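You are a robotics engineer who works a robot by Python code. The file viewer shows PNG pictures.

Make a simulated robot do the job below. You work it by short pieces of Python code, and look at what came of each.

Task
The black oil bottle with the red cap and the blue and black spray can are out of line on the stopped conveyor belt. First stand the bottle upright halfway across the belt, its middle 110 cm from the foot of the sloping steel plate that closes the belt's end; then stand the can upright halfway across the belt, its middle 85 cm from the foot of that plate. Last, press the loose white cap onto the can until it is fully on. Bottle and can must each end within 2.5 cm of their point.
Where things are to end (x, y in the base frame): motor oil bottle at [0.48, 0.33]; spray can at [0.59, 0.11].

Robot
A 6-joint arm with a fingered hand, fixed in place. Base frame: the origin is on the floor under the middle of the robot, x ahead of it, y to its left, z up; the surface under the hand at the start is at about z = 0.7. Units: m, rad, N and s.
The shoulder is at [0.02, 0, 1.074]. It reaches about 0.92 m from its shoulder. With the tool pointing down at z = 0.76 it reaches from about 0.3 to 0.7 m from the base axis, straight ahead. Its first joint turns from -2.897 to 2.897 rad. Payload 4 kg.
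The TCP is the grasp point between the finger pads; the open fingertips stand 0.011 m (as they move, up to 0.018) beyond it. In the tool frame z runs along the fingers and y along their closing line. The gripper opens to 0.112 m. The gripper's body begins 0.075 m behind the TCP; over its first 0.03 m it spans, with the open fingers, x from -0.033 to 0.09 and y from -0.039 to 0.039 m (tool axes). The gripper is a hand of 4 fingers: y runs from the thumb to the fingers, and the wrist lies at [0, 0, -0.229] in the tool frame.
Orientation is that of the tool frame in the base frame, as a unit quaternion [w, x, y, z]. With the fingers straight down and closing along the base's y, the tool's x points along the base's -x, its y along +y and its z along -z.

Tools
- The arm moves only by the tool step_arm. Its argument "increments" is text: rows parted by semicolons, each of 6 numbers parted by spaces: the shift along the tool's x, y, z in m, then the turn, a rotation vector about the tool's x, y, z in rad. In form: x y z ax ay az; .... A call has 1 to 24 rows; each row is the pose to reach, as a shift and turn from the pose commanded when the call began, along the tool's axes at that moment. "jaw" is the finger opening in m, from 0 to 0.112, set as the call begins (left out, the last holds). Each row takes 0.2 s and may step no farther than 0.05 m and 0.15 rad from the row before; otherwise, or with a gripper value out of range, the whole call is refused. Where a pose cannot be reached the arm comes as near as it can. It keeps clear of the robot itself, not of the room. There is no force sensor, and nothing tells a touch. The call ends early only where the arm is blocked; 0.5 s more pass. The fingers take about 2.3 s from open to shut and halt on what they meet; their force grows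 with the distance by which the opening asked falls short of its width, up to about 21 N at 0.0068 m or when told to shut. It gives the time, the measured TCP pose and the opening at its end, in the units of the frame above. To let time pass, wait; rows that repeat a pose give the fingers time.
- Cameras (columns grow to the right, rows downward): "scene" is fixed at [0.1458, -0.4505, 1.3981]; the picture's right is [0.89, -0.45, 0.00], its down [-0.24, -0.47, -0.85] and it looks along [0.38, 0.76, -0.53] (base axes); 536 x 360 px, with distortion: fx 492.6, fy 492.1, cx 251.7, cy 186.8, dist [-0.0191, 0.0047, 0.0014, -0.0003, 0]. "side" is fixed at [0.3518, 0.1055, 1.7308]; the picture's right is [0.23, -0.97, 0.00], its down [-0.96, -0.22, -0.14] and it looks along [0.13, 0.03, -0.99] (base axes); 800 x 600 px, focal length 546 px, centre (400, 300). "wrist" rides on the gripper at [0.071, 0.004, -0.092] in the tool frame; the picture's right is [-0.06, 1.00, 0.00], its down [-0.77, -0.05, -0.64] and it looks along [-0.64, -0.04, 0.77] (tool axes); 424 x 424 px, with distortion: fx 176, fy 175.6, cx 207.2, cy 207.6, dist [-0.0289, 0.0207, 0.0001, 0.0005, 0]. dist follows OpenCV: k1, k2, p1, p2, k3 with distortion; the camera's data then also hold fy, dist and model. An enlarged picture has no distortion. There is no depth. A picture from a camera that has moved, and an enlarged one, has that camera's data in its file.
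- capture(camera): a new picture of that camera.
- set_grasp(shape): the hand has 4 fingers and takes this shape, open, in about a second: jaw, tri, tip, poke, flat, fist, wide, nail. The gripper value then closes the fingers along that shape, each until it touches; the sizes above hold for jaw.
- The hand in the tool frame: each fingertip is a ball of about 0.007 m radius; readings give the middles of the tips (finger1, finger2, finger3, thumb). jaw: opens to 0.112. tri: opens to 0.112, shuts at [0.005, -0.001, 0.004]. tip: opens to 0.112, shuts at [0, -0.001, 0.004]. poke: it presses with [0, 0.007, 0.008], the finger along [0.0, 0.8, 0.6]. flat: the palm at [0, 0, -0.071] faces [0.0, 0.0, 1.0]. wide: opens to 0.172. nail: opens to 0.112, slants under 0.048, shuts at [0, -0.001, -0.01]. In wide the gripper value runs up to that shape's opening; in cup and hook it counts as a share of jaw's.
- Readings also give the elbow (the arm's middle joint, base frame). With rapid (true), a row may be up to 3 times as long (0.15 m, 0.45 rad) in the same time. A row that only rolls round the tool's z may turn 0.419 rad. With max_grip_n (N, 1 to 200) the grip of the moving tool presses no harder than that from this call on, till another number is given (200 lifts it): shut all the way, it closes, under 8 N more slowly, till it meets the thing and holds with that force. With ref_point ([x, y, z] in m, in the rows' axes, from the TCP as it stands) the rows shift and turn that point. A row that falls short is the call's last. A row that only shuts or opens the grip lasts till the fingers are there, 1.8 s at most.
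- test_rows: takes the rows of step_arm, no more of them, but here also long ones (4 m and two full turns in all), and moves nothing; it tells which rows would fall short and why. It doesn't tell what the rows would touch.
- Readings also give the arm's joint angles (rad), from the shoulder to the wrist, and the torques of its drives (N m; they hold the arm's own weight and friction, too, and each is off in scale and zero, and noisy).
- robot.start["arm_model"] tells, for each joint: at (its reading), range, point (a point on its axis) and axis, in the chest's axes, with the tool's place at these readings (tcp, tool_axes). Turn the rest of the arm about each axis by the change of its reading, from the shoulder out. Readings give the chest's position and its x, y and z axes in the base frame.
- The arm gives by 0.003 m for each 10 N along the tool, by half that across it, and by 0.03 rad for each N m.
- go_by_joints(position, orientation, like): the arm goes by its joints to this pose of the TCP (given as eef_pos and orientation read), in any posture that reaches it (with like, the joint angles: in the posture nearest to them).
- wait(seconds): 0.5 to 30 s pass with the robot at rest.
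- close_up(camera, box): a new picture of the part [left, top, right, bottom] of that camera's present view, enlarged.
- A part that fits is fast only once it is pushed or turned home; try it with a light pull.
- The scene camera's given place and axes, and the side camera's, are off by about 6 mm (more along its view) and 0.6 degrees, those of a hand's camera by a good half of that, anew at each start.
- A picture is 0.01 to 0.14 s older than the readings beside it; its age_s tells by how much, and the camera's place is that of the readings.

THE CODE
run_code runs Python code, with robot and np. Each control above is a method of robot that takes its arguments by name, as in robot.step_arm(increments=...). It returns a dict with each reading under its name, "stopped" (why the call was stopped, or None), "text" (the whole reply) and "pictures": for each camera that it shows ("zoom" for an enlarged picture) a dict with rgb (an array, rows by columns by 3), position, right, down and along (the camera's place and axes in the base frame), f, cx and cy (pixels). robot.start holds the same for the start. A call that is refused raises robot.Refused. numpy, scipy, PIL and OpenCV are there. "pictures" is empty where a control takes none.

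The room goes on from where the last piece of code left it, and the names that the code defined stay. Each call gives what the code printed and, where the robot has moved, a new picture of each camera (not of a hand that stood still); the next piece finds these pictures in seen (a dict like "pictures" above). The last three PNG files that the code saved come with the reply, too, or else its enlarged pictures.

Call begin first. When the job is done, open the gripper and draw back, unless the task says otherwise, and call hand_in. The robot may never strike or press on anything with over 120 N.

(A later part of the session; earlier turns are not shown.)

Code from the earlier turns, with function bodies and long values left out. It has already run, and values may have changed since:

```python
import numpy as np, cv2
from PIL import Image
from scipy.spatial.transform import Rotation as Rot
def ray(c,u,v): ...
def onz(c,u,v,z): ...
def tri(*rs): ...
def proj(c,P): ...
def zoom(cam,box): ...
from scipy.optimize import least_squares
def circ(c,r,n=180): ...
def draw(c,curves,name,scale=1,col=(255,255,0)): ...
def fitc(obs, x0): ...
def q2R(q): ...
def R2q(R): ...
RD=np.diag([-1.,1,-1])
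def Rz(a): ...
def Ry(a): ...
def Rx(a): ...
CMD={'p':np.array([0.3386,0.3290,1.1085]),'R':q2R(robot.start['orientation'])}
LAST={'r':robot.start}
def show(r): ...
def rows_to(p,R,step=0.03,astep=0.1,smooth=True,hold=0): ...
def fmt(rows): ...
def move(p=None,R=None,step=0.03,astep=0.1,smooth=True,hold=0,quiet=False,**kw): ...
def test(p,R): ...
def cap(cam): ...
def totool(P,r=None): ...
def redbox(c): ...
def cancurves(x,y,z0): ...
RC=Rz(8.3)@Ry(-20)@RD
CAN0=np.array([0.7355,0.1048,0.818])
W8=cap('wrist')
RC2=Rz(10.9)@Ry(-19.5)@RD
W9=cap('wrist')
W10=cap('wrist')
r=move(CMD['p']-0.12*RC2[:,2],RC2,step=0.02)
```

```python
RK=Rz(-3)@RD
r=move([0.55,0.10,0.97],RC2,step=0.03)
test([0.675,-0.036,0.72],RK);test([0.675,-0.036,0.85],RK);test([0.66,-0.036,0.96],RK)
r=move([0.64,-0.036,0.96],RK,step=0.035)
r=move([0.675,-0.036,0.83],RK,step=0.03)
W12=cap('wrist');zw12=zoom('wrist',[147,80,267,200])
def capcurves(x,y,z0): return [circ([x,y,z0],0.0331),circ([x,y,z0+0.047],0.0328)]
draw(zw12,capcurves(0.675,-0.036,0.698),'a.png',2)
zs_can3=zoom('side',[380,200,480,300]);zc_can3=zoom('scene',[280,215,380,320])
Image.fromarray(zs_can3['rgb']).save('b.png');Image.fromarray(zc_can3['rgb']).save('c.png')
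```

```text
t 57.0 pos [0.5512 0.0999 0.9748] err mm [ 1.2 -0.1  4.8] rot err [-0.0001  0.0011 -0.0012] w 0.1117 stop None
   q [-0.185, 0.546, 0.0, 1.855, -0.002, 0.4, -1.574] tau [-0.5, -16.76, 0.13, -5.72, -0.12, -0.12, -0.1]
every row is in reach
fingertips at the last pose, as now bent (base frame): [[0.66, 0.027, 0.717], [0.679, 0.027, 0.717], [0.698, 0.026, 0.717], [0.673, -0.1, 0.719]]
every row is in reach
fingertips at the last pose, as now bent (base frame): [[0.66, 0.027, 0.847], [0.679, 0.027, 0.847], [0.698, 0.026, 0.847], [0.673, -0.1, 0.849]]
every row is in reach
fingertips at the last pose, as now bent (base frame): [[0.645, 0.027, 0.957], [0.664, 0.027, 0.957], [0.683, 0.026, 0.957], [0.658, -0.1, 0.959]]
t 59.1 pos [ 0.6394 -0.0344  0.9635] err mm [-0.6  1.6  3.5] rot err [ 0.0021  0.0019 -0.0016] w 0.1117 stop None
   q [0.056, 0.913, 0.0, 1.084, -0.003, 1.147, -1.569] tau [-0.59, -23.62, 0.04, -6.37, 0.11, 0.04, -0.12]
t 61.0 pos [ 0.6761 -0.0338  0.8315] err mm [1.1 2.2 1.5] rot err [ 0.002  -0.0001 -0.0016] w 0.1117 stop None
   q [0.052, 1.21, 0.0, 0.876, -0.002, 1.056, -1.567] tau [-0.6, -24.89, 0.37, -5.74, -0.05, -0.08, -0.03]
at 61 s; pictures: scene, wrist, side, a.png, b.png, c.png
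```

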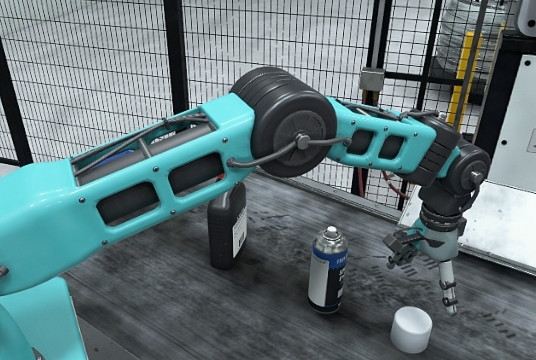

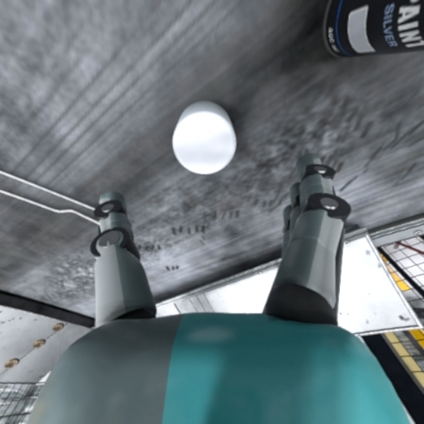

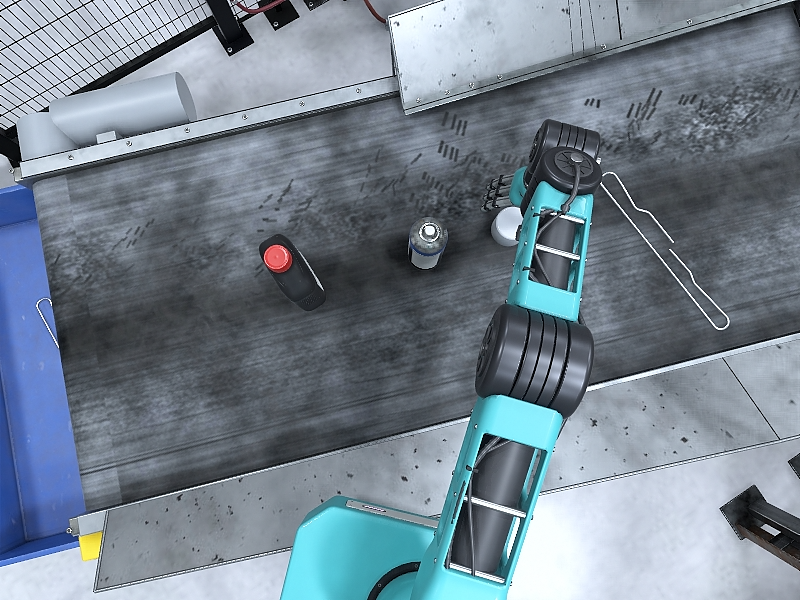

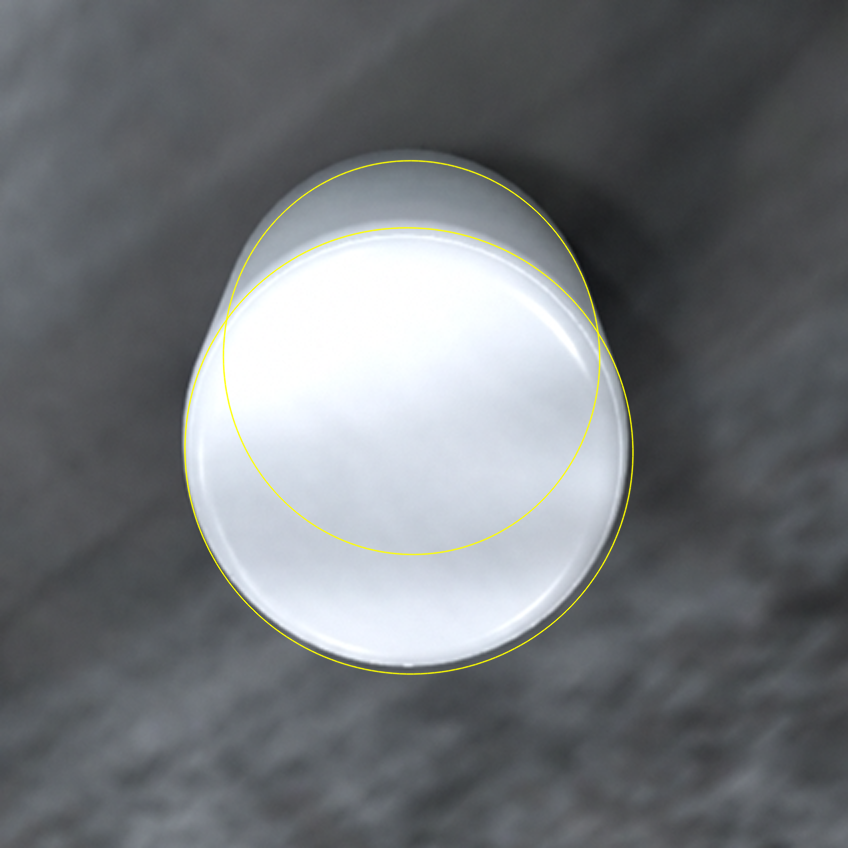

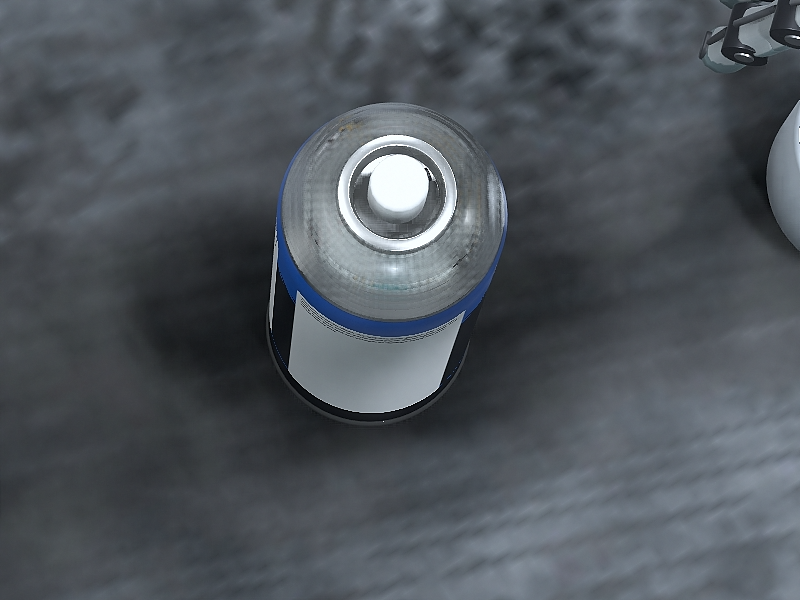

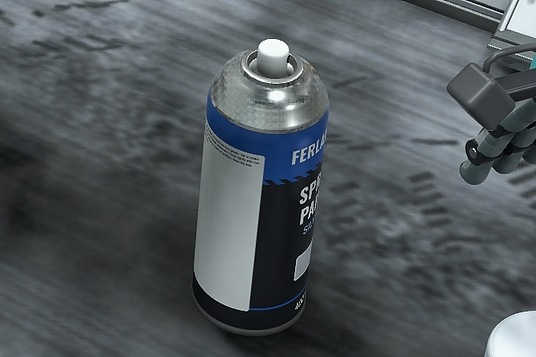

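```python
print('nozzle',tri(ray(zs_can3,399,182),ray(zc_can3,273,47)))
print('shoulder',fitc([(zs_can3,[(281,215),(300,277),(390,321),(470,290),(504,225)]),(zc_can3,[(209,93),(230,121),(275,134),(310,127),(329,108)])],[.59,.11,.84,.03]))
r=move([0.6738,-0.0372,0.727],RK,step=0.02)
W13=cap('wrist');zw13=zoom('wrist',[90,90,330,330])
draw(zw13,capcurves(0.674,-0.0363,0.698),'a.png',2)
Image.fromarray(zoom('scene',[350,250,480,360])['rgb']).save('b.png')
```

```text
nozzle (array([0.58998204, 0.11141644, 0.86954819]), [4.7479571781203616e-07, 4.7479571784400345e-07])
shoulder (array([0.591 , 0.1117, 0.8367, 0.0318]), np.float64(0.0006))
t 62.8 pos [ 0.6753 -0.0373  0.7304] err mm [ 1.5 -0.1  3.4] rot err [ 0.002  -0.0001 -0.0016] w 0.1117 stop None
   q [0.058, 1.398, 0.0, 0.794, -0.002, 0.948, -1.573] tau [-0.62, -26.04, -0.04, -5.97, -0.01, -0.07, -0.13]
at 63 s; pictures: scene, wrist, side, a.png, b.png
```

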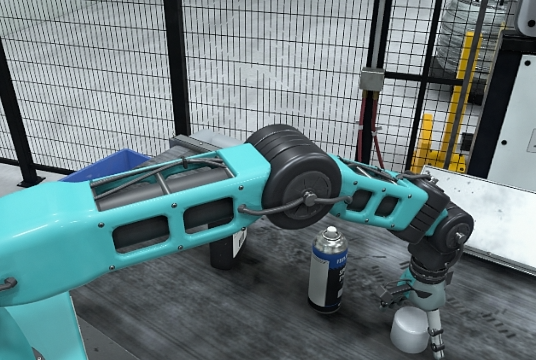

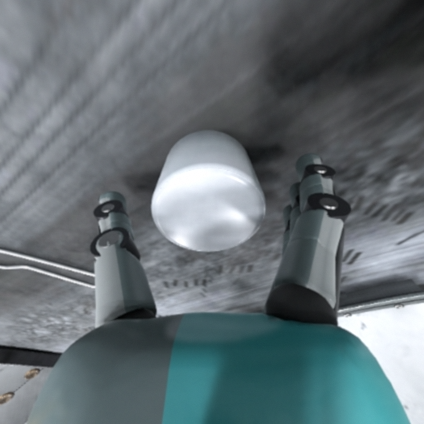

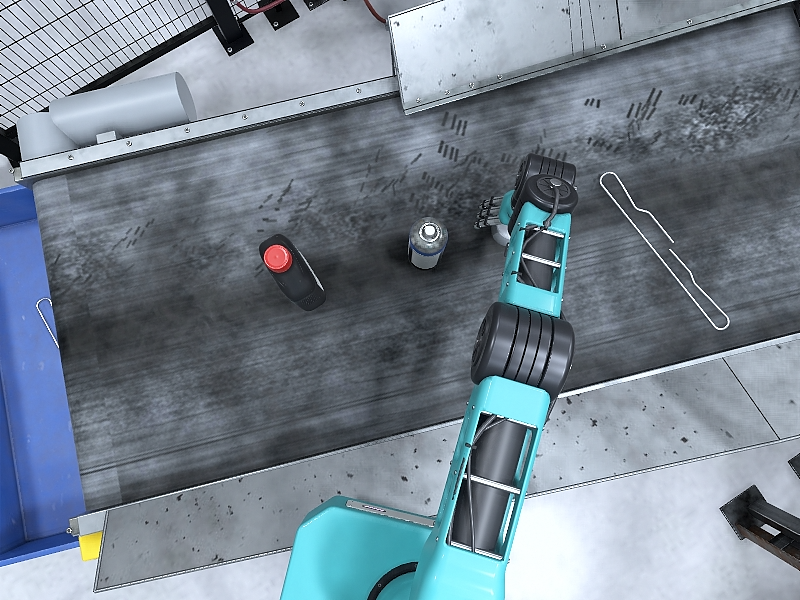

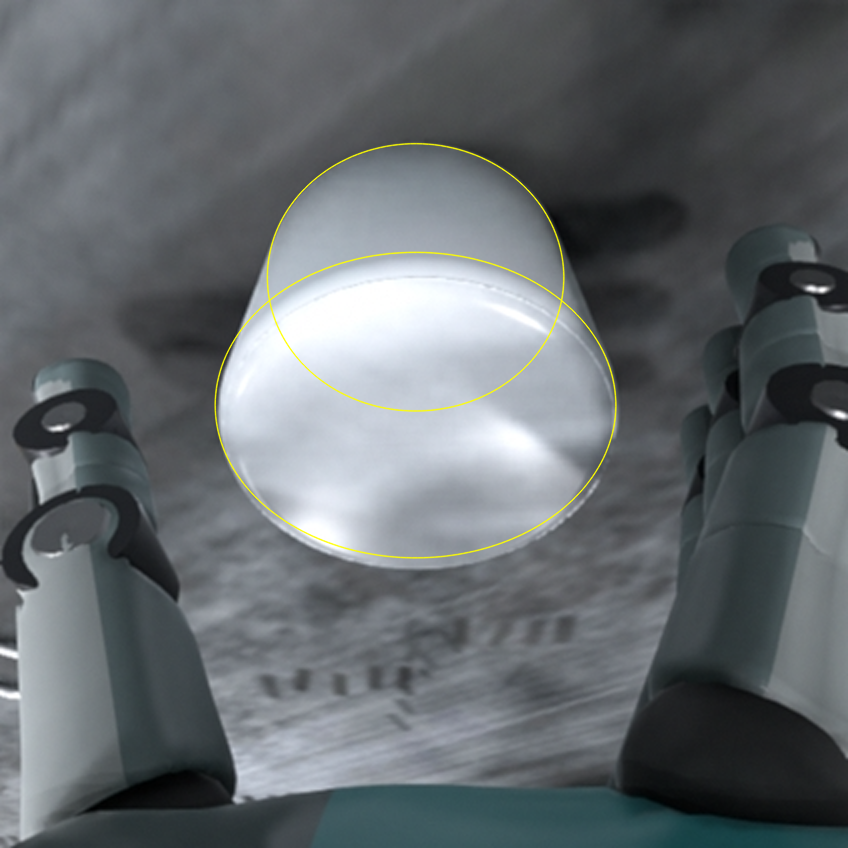

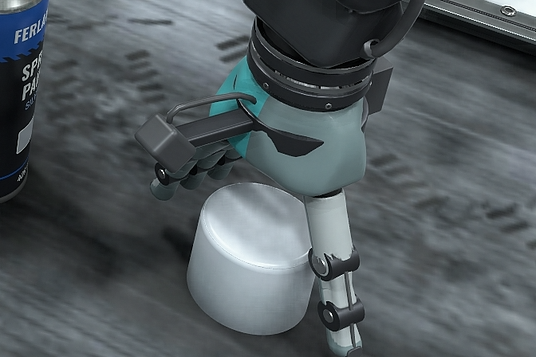

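```python
r=move([0.6718,-0.0368,0.7255],RK,step=0.02)
W14=cap('wrist');zw14=zoom('wrist',[90,90,330,330])
r=move(jaw=0.076,hold=1)
r=move(jaw=0.0,hold=3,max_grip_n=7)
r=robot.wait(seconds=1.0);show(r);LAST['r']=r;print(r['fingertips'])
r=move(jaw=0.0,hold=2,max_grip_n=15)
print(r['fingertips'])
W15=cap('wrist');zw15=zoom('wrist',[90,90,330,330])
draw(zw15,capcurves(0.674,-0.0363,0.699),'a.png',2)
Image.fromarray(zoom('scene',[350,250,480,360])['rgb']).save('b.png')
```

```text
t 63.3 pos [ 0.6728 -0.0365  0.7279] err mm [1.  0.3 2.4] rot err [ 0.002  -0.0001 -0.0016] w 0.1117 stop None
   q [0.058, 1.393, 0.0, 0.815, -0.002, 0.932, -1.573] tau [-1.41, -25.5, -0.38, -5.27, 0.01, -0.04, -0.07]
t 65.2 pos [ 0.6728 -0.0364  0.728 ] err mm [1.  0.4 2.5] rot err [ 0.002  -0.0001 -0.0016] w 0.0751 stop None
   q [0.058, 1.393, 0.0, 0.813, -0.002, 0.934, -1.573] tau [-1.19, -25.4, -0.19, -5.37, 0.07, 0.1, -0.1]
t 67.1 pos [ 0.6728 -0.0365  0.7282] err mm [1.  0.3 2.7] rot err [ 0.002  -0.0001 -0.0016] w 0.0574 stop None
   q [0.058, 1.393, 0.0, 0.815, -0.002, 0.934, -1.573] tau [-0.4, -25.73, -0.04, -5.15, -0.19, -0.04, -0.13]
t 68.1 pos [ 0.6728 -0.0363  0.7281] err mm [1.  0.5 2.6] rot err [ 0.002  -0.0001 -0.0016] w 0.0573 stop None
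   q [0.058, 1.393, 0.0, 0.813, -0.002, 0.934, -1.573] tau [-1.08, -24.84, 0.33, -5.93, -0.01, 0.09, -0.13]
[[0.0192, 0.0315, 0.005], [-0.0003, 0.0357, 0.0047], [-0.0192, 0.0298, 0.005], [0.0001, -0.0406, 0.0026]]
t 68.8 pos [ 0.6728 -0.0363  0.728 ] err mm [1.  0.5 2.5] rot err [ 0.002  -0.0001 -0.0016] w 0.0561 stop None
   q [0.058, 1.393, 0.0, 0.813, -0.002, 0.934, -1.573] tau [-0.88, -24.94, 0.23, -5.44, 0.03, 0.0, -0.16]
[[0.0191, 0.0302, 0.0037], [0.0001, 0.0342, 0.0039], [-0.0187, 0.0298, 0.0049], [-0.001, -0.0395, 0.0032]]
at 69 s; pictures: scene, wrist, side, a.png, b.png
```

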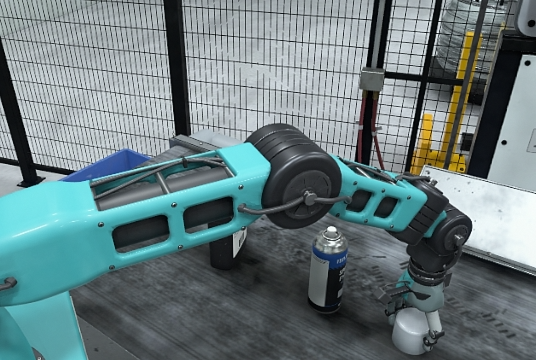

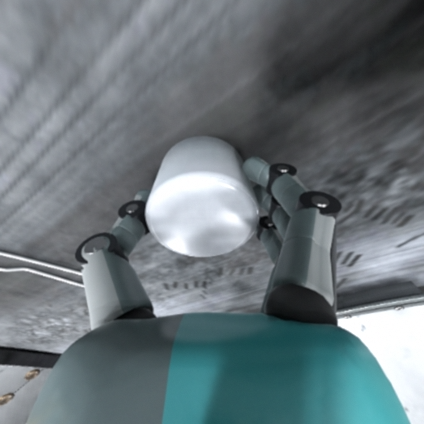

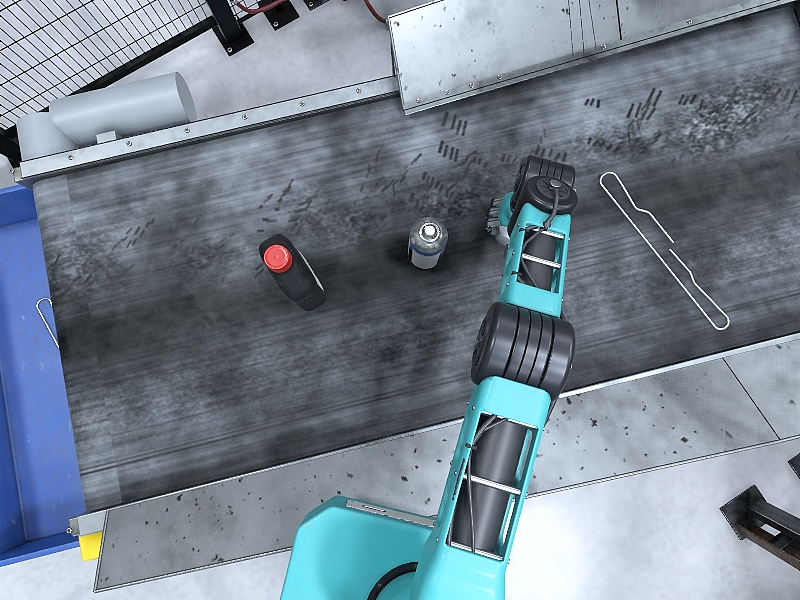

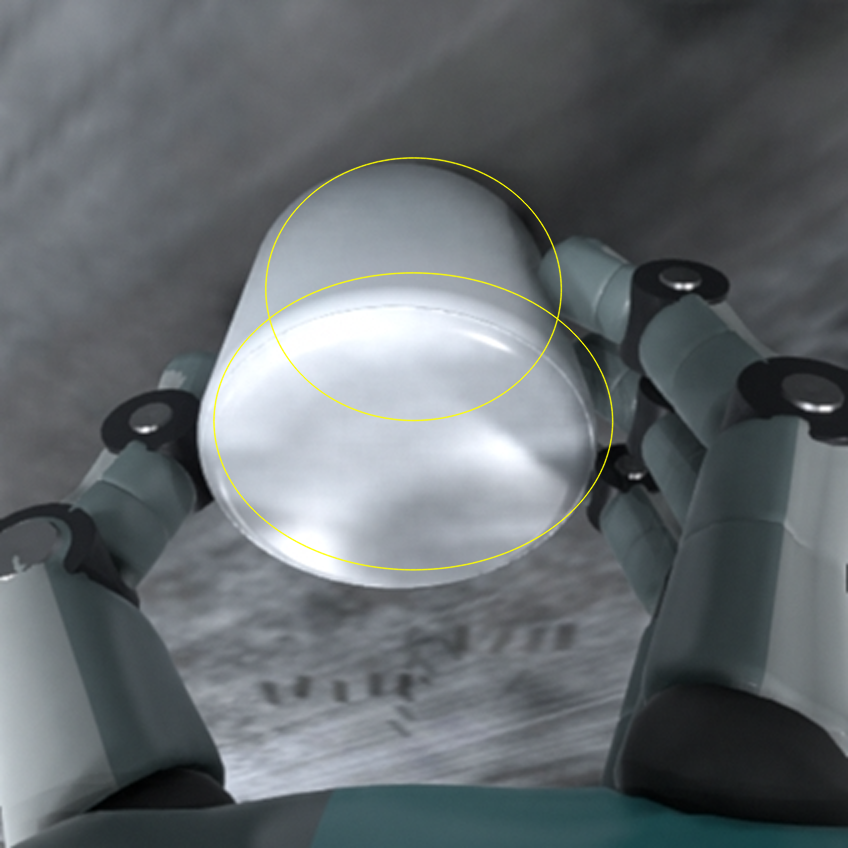

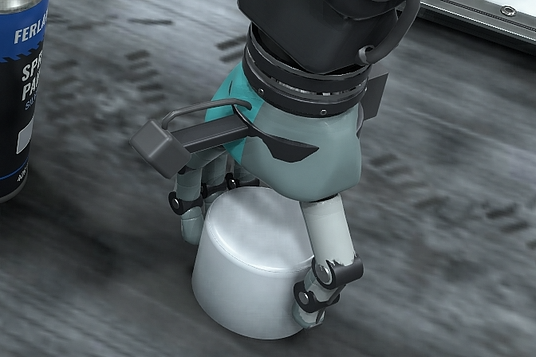

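```python
r=move([0.6718,-0.0368,0.76],RK,step=0.012)
r=move([0.64,-0.03,0.94],RK,step=0.03)
RK2=Rz(-30)@RD
off=np.array([0,-0.003,0])
tgt=np.array([0.591,0.111,0.93])-RK2@off-np.array([0.0008,0.0005,0])
r=move(tgt,RK2,step=0.03)
print(r['fingertips'])
W16=cap('wrist');zw16=zoom('wrist',[90,60,330,300])
zc16=zoom('scene',[280,170,390,270])
Image.fromarray(zc16['rgb']).resize((1072,720),Image.BICUBIC).save('b.png')
Image.fromarray(zw16['rgb']).resize((848,848),Image.BICUBIC).save('a.png')
```

```text
t 70.3 pos [ 0.6736 -0.0383  0.7637] err mm [ 1.8 -1.5  3.7] rot err [ 0.002  -0.0001 -0.0016] w 0.0562 stop None
   q [0.059, 1.323, 0.0, 0.857, -0.002, 0.96, -1.574] tau [-0.85, -25.15, 0.36, -5.85, -0.02, 0.1, -0.17]
t 72.6 pos [ 0.6411 -0.0317  0.9426] err mm [ 1.1 -1.7  2.6] rot err [ 0.002  -0.0001 -0.0016] w 0.0562 stop None
   q [0.051, 0.941, 0.0, 1.094, -0.002, 1.107, -1.566] tau [-0.95, -22.69, 0.13, -6.07, -0.02, 0.01, -0.13]
t 74.6 pos [0.5919 0.1146 0.9319] err mm [0.2 1.5 1.9] rot err [-0.0039  0.001   0.0036] w 0.0562 stop None
   q [-0.201, 0.848, 0.0, 1.335, 0.007, 0.96, -0.855] tau [0.32, -20.63, -0.56, -6.23, -0.03, 0.0, 0.0]
[[0.0191, 0.0302, 0.0037], [0.0001, 0.0342, 0.0039], [-0.0187, 0.0298, 0.0049], [-0.001, -0.0395, 0.0032]]
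at 75 s; pictures: scene, wrist, side, b.png, a.png
```

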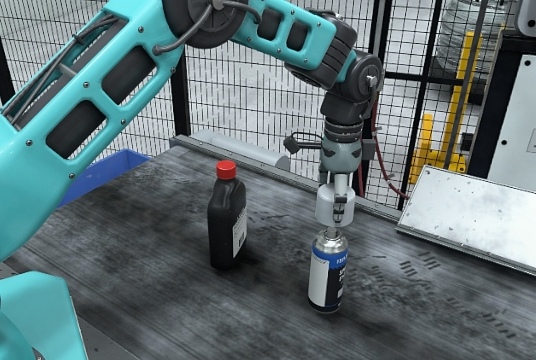

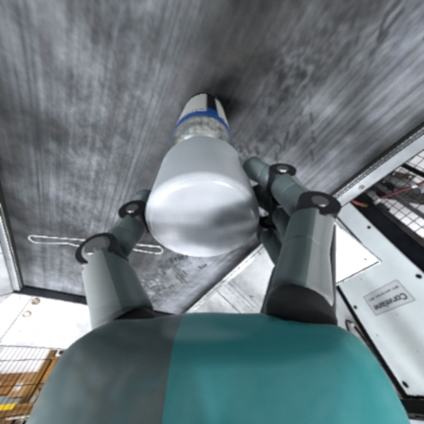

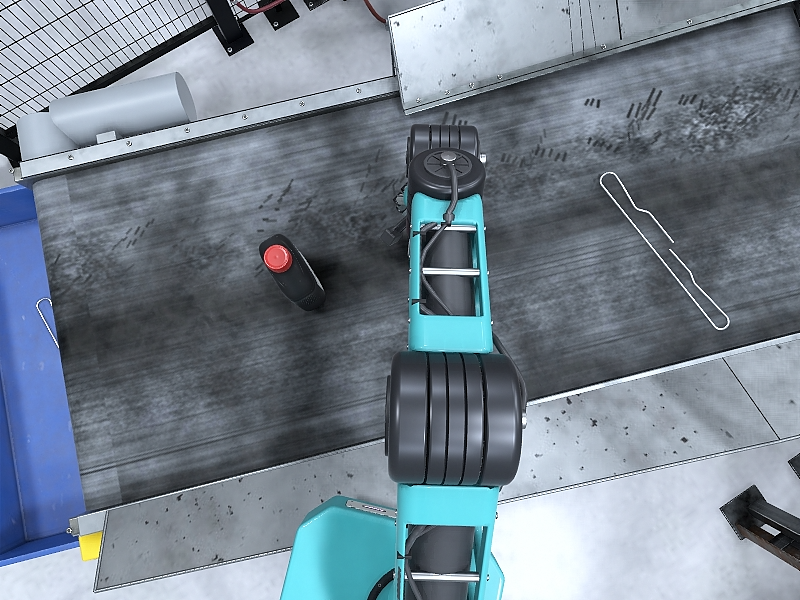

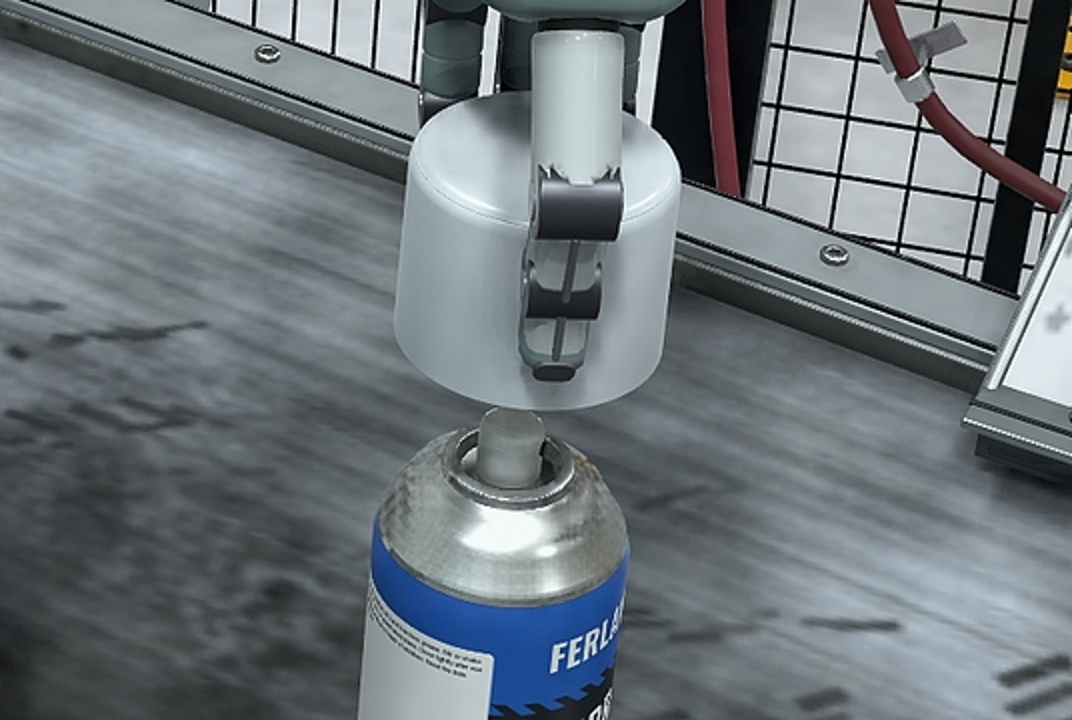

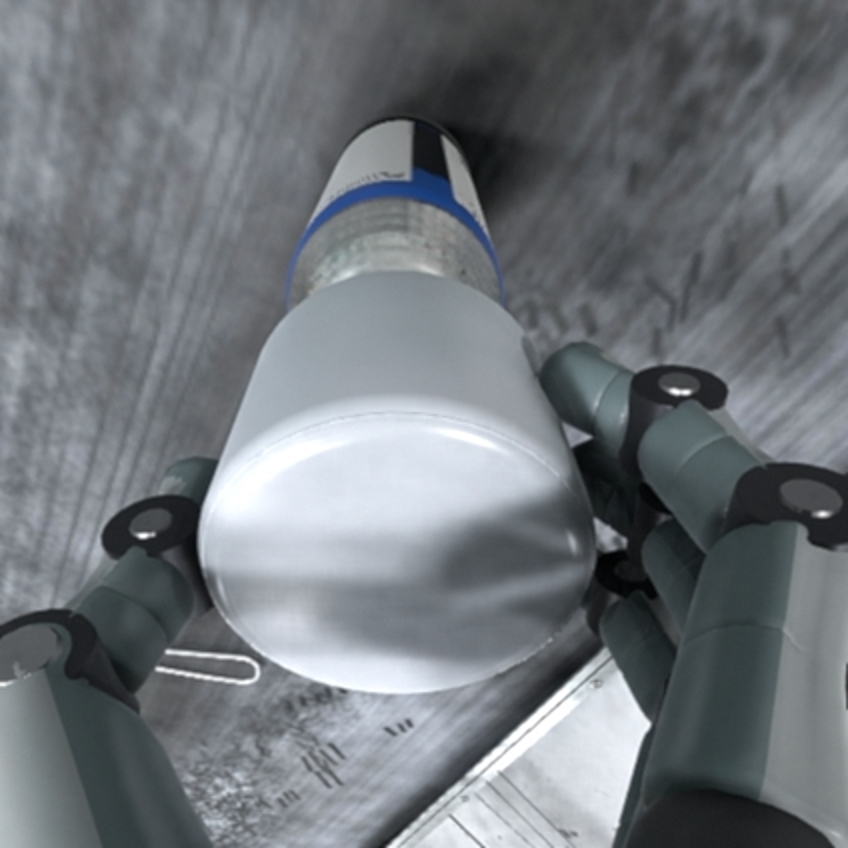

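```python
def half(pts): return [((u+0.5)/2-0.5,(v+0.5)/2-0.5) for u,v in pts]
def fitr(c,pts,r,x0,z=None):
    def f(x):
        zz=x[2] if z is None else z
        q=proj(c,circ([x[0],x[1],zz],r,1500))
        return [np.min(np.linalg.norm(q-np.array(p),axis=1)) for p in pts]
    s=least_squares(f,x0,diff_step=3e-4,x_scale=1e-3);return s.x.round(4),np.abs(s.fun).max().round(2)
print('scene can', fitr(zc16,half([(379,525),(400,565),(450,593),(520,606),(580,595),(620,568)]),0.0318,[.591,.1117,.8367],0.8367))
print('scene cap', fitr(zc16,half([(394,328),(410,362),(460,392),(550,409),(610,402),(650,380),(662,355)]),0.0331,[.591,.1117,.894],0.8945))
print('wrist can', fitr(zw16,half([(293,275),(320,226),(392,197),(460,218),(497,275)]),0.0318,[.591,.1117,.845],0.845))
print('wrist cap', fitr(zw16,half([(262,350),(300,300),(393,270),(480,295),(525,345)]),0.0331,[.591,.1117,.903],0.903))
print('wrist cap top', fitr(zw16,half([(199,540),(230,625),(300,675),(395,694),(500,670),(570,615),(595,545)]),0.0328,[.591,.1117,.95]))
draw(zc16,[circ([.591,.1117,z],0.033) for z in (0.836,0.8945,0.9415)],'a.png',2)
draw(zw16,[circ([.591,.1117,z],0.033) for z in (0.699,0.845,0.903,0.95)],'b.png',2)
```

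```text
scene can (array([0.5905, 0.1109, 0.8367]), np.float64(0.69))
scene cap (array([0.5941, 0.1137, 0.894 ]), np.float64(0.94))
wrist can (array([0.5878, 0.1105, 0.845 ]), np.float64(1.25))
wrist cap (array([0.59  , 0.1109, 0.903 ]), np.float64(1.57))
wrist cap top (array([0.5927, 0.1104, 0.9493]), np.float64(1.24))
at 75 s; pictures: a.png, b.png
```

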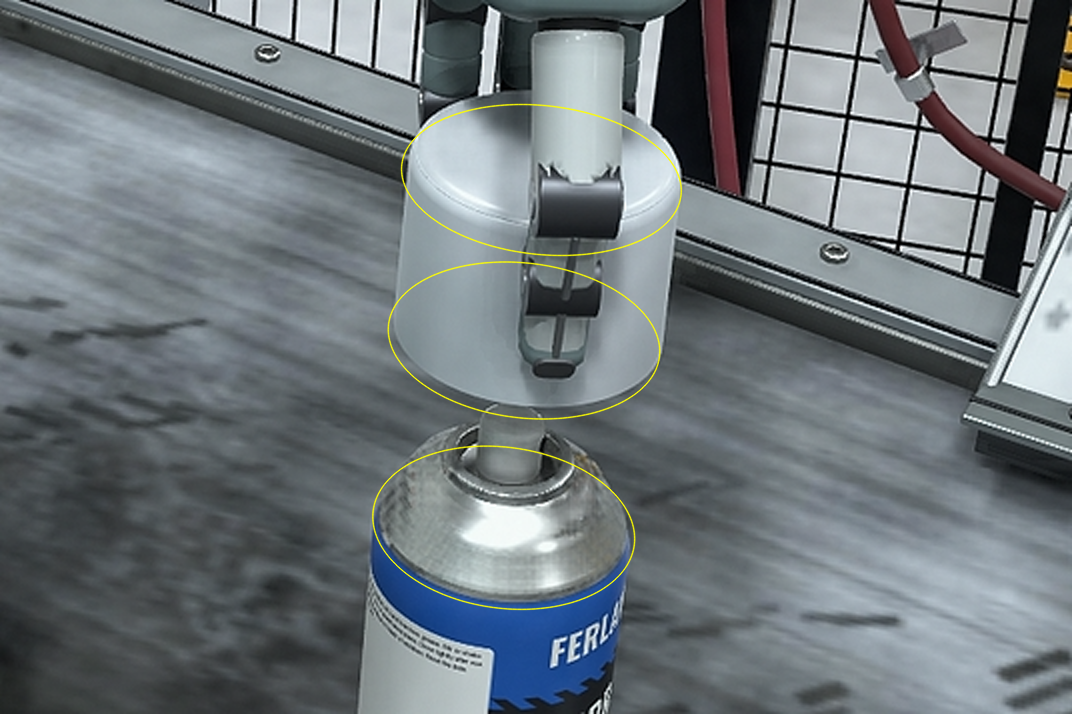

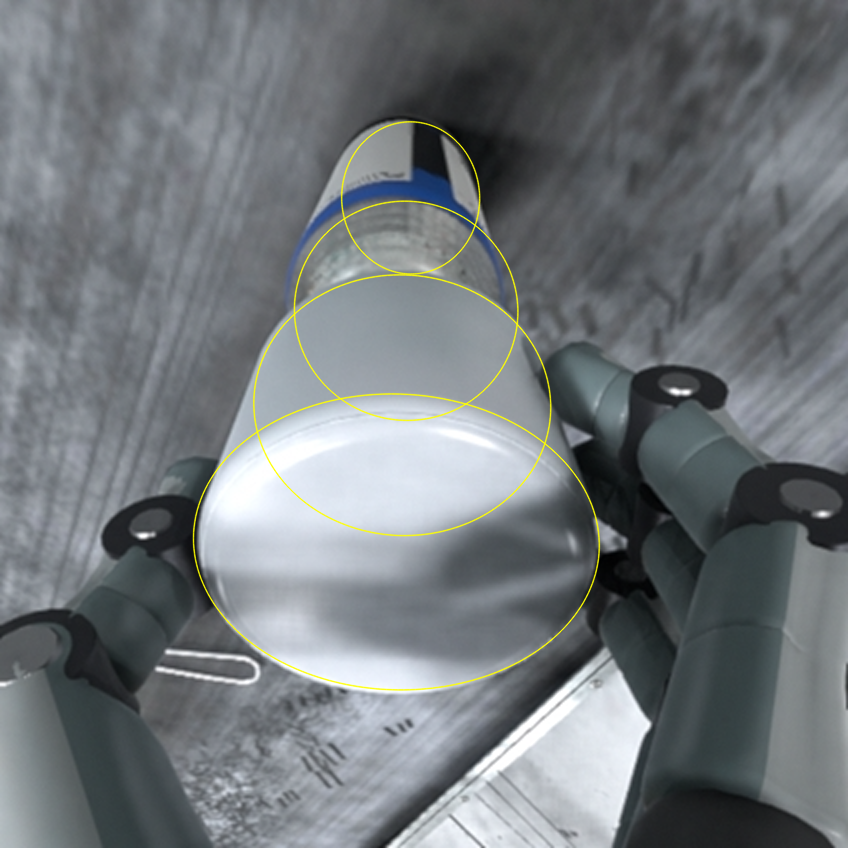

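```python
RK3=Rot.from_rotvec(0.012*np.array([0.866,-0.5,0])).as_matrix()@RK2
xy=CMD['p'][:2]+[-0.0021,-0.0009]
r=move([xy[0],xy[1],0.886],RK3,step=0.01)
print(r['fingertips'])
W17=cap('wrist');zw17=zoom('wrist',[120,70,290,240])
zc17=zoom('scene',[285,190,375,280])
Image.fromarray(zc17['rgb']).resize((1072,720),Image.BICUBIC).save('b.png')
Image.fromarray(zw17['rgb']).resize((848,848),Image.BICUBIC).save('a.png')
```

```text
t 76.3 pos [0.5908 0.1123 0.8869] err mm [1.2 0.1 0.9] rot err [-0.0036  0.0083  0.0036] w 0.0562 stop None
   q [-0.192, 0.906, 0.0, 1.379, -0.007, 0.855, -0.855] tau [-1.01, -22.44, 0.21, -5.47, -0.04, -0.01, -0.06]
[[0.0191, 0.0302, 0.0037], [0.0001, 0.0342, 0.0039], [-0.0187, 0.0298, 0.0049], [-0.001, -0.0395, 0.0032]]
at 76 s; pictures: scene, wrist, side, b.png, a.png
```

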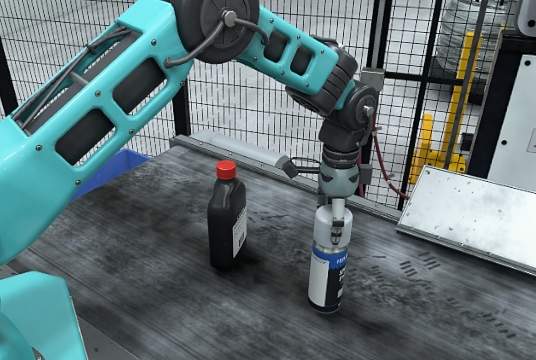

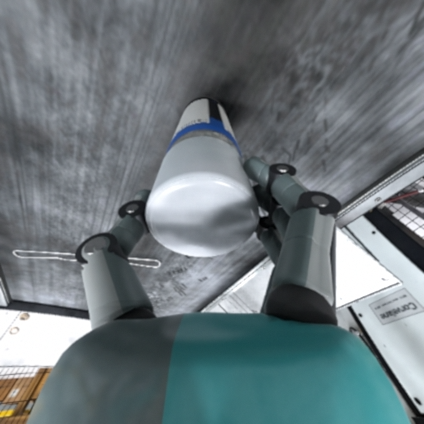

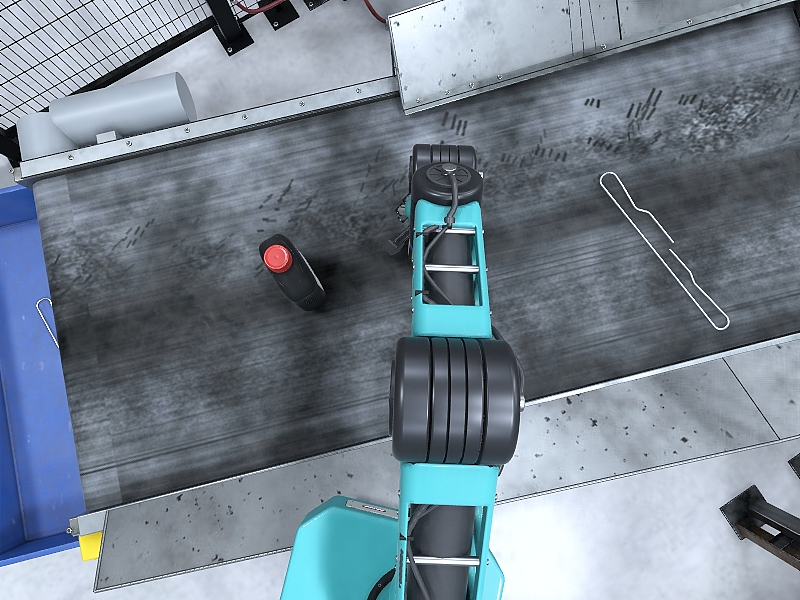

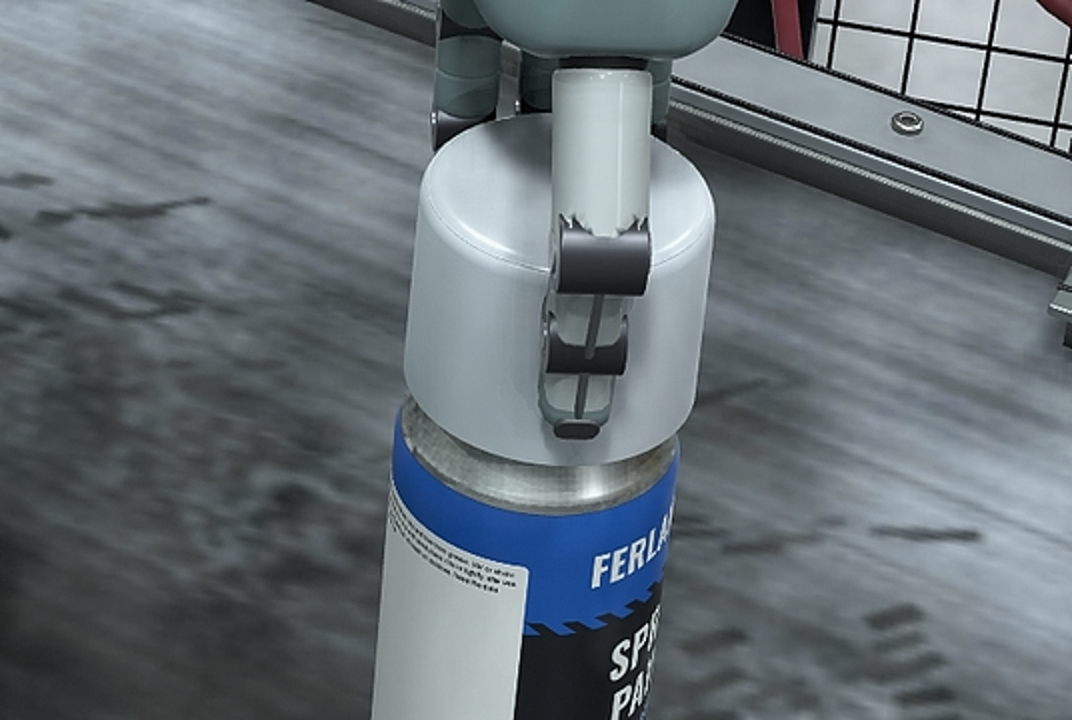

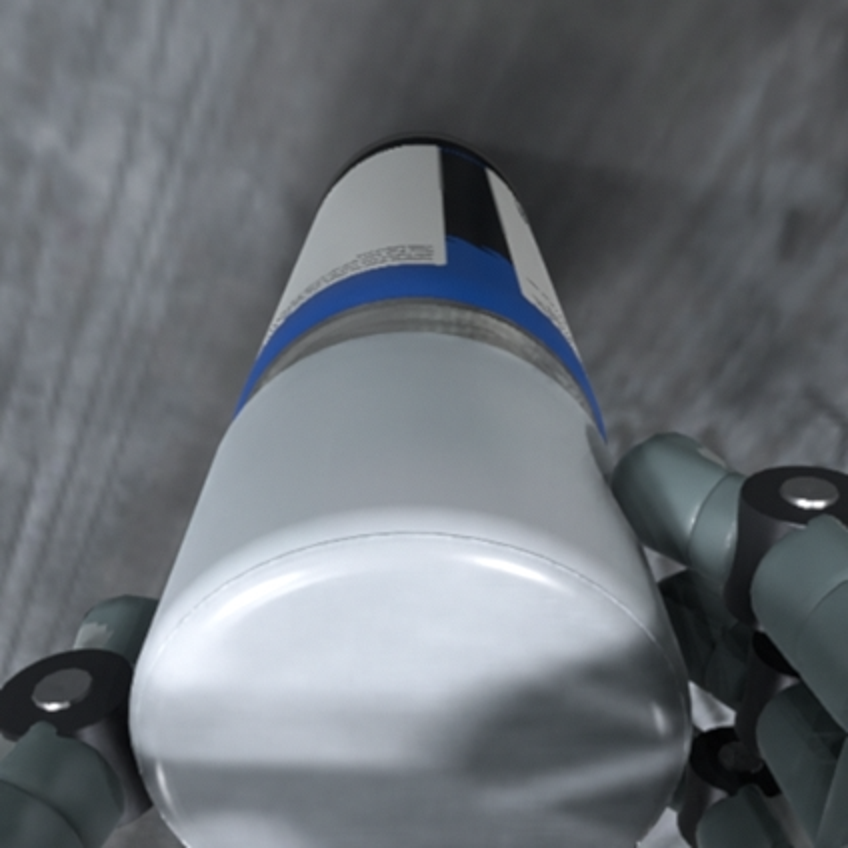

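```python
a=fitr(zc17,half([(402,425),(410,458),(460,496),(520,513),(560,515),(620,505),(660,480)]),0.0318,[.591,.1117,.8367],0.8367)
b=fitr(zc17,half([(404,380),(420,410),(480,449),(540,464),(580,466),(640,454),(680,428),(694,400)]),0.0331,[.591,.1117,.85],0.8495)
c=fitr(zw17,half([(252,393),(290,345),(350,309),(410,297),(480,308),(550,356),(588,412)]),0.0318,[.591,.1117,.845],0.845)
d=fitr(zw17,half([(252,398),(290,367),(350,340),(410,331),(480,343),(550,380),(590,425)]),0.0331,[.591,.1117,.858],0.858)
print(a,b,c,d,sep='\n')
A=np.array([[0.783,-0.623],[0.5,0.866]])
e=np.array([A[0]@(b[0]-a[0])[:2],A[1]@(d[0]-c[0])[:2]]);print(e,np.linalg.solve(A,e))
draw(zc17,[circ([.5905,.1110,z],0.033) for z in (0.69,0.836,0.8495,0.8965)],'a.png',2)
draw(zw17,[circ([c[0][0],c[0][1],z],0.033) for z in (0.699,0.845,0.858,0.905)],'b.png',2)
```

```text
(array([0.5899, 0.1107, 0.8367]), np.float64(1.95))
(array([0.5927, 0.1125, 0.85  ]), np.float64(0.4))
(array([0.5897, 0.1099, 0.845 ]), np.float64(1.84))
(array([0.5909, 0.1085, 0.858 ]), np.float64(0.83))
[ 0.001071  -0.0006124] [ 0.00055171 -0.0010257 ]
at 76 s; pictures: a.png, b.png
```

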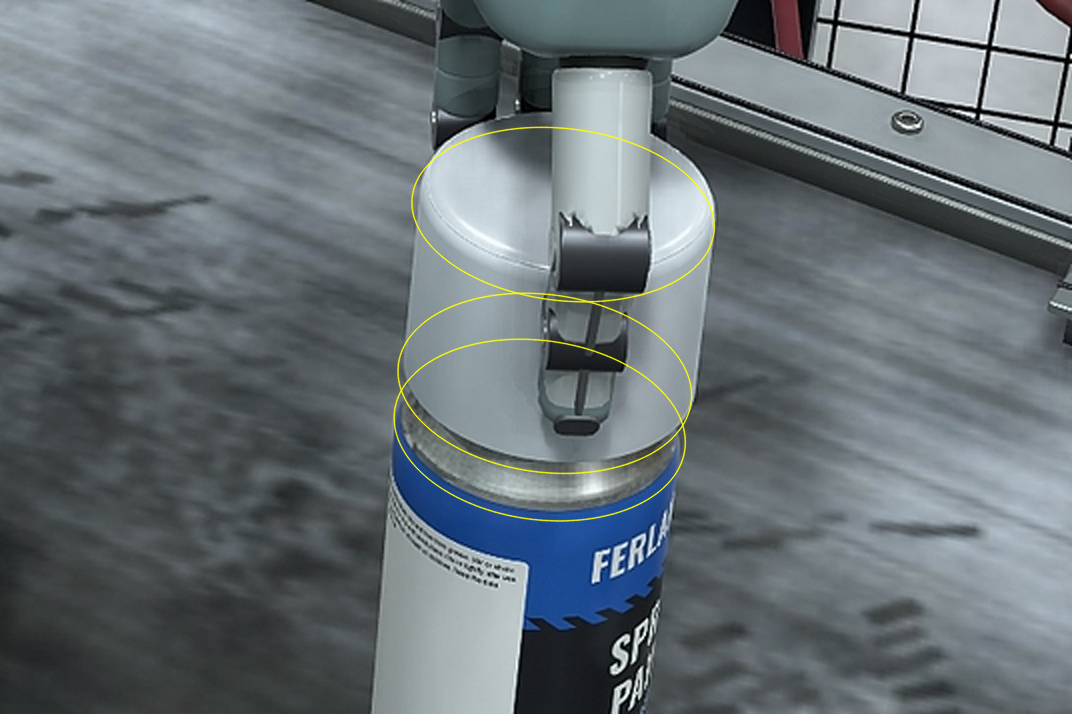

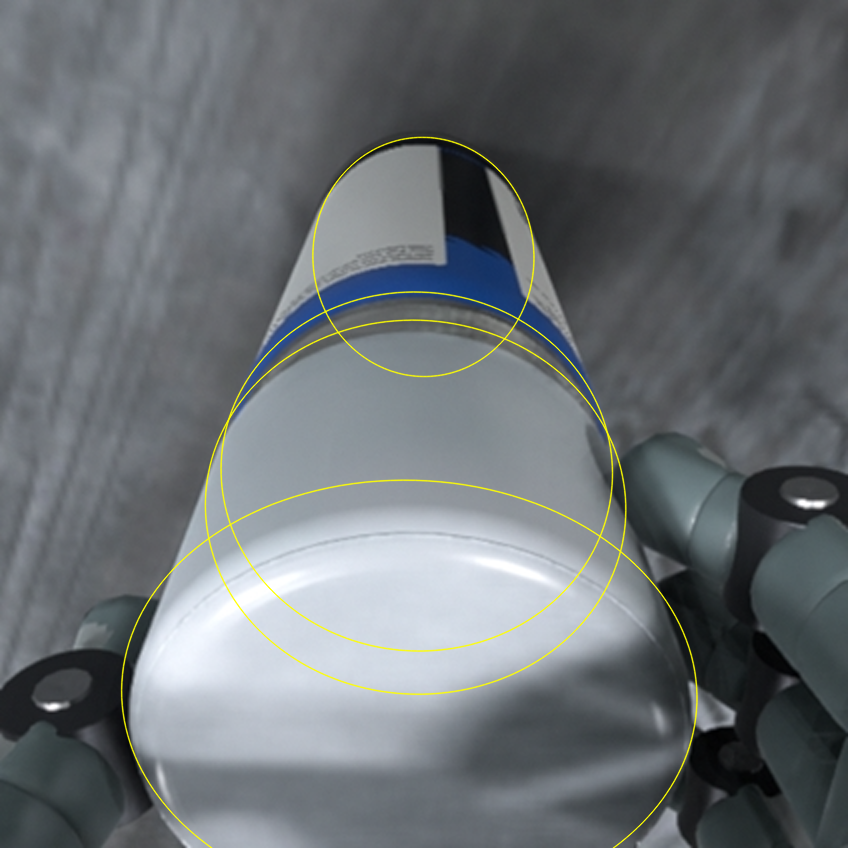

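```python
xy=xy+[-0.0006,0.0009]
r=move([xy[0],xy[1],0.882],RK3,step=0.004,jaw=0.0,max_grip_n=200)
ims=[]
for z in (0.878,0.875,0.872):
    r=move([xy[0],xy[1],z],RK3,step=0.004)
    ims.append(zoom('scene',[285,195,375,285])['rgb'])
print(r['fingertips'])
Image.fromarray(np.hstack([i[:,130:420] for i in ims])).resize((1305,540),Image.BICUBIC).save('a.png')
zw18=zoom('wrist',[120,70,290,240])
Image.fromarray(zw18['rgb']).resize((848,848),Image.BICUBIC).save('b.png')
```

```text
t 77.0 pos [0.5895 0.113  0.8833] err mm [ 0.5 -0.1  1.3] rot err [-0.0046  0.0044  0.006 ] w 0.055 stop None
   q [-0.194, 0.909, 0.0, 1.382, -0.005, 0.846, -0.853] tau [-1.14, -21.59, 0.27, -5.2, -0.03, -0.02, -0.05]
t 77.7 pos [0.5901 0.1135 0.8801] err mm [1.1 0.4 2.1] rot err [-0.0071  0.003   0.0016] w 0.055 stop None
   q [-0.194, 0.915, 0.0, 1.382, -0.005, 0.84, -0.853] tau [-1.14, -21.28, -0.04, -5.17, 0.06, -0.01, -0.15]
t 78.4 pos [0.5911 0.1139 0.8758] err mm [2.1 0.8 0.8] rot err [-0.0071  0.003   0.0016] w 0.055 stop None
   q [-0.194, 0.922, 0.0, 1.384, -0.005, 0.833, -0.853] tau [-0.33, -21.49, 0.1, -5.29, -0.01, -0.01, -0.13]
t 79.1 pos [0.5894 0.1132 0.8743] err mm [0.4 0.1 2.3] rot err [-0.0051  0.0025  0.006 ] w 0.055 stop None
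   q [-0.194, 0.923, 0.0, 1.388, -0.007, 0.827, -0.853] tau [0.21, -21.48, 0.15, -5.4, 0.05, -0.03, 0.0]
[[0.0189, 0.0302, 0.0054], [0.0001, 0.0342, 0.0039], [-0.0192, 0.0294, 0.0039], [0.0001, -0.0398, 0.0031]]
at 79 s; pictures: scene, wrist, side, a.png, b.png
```

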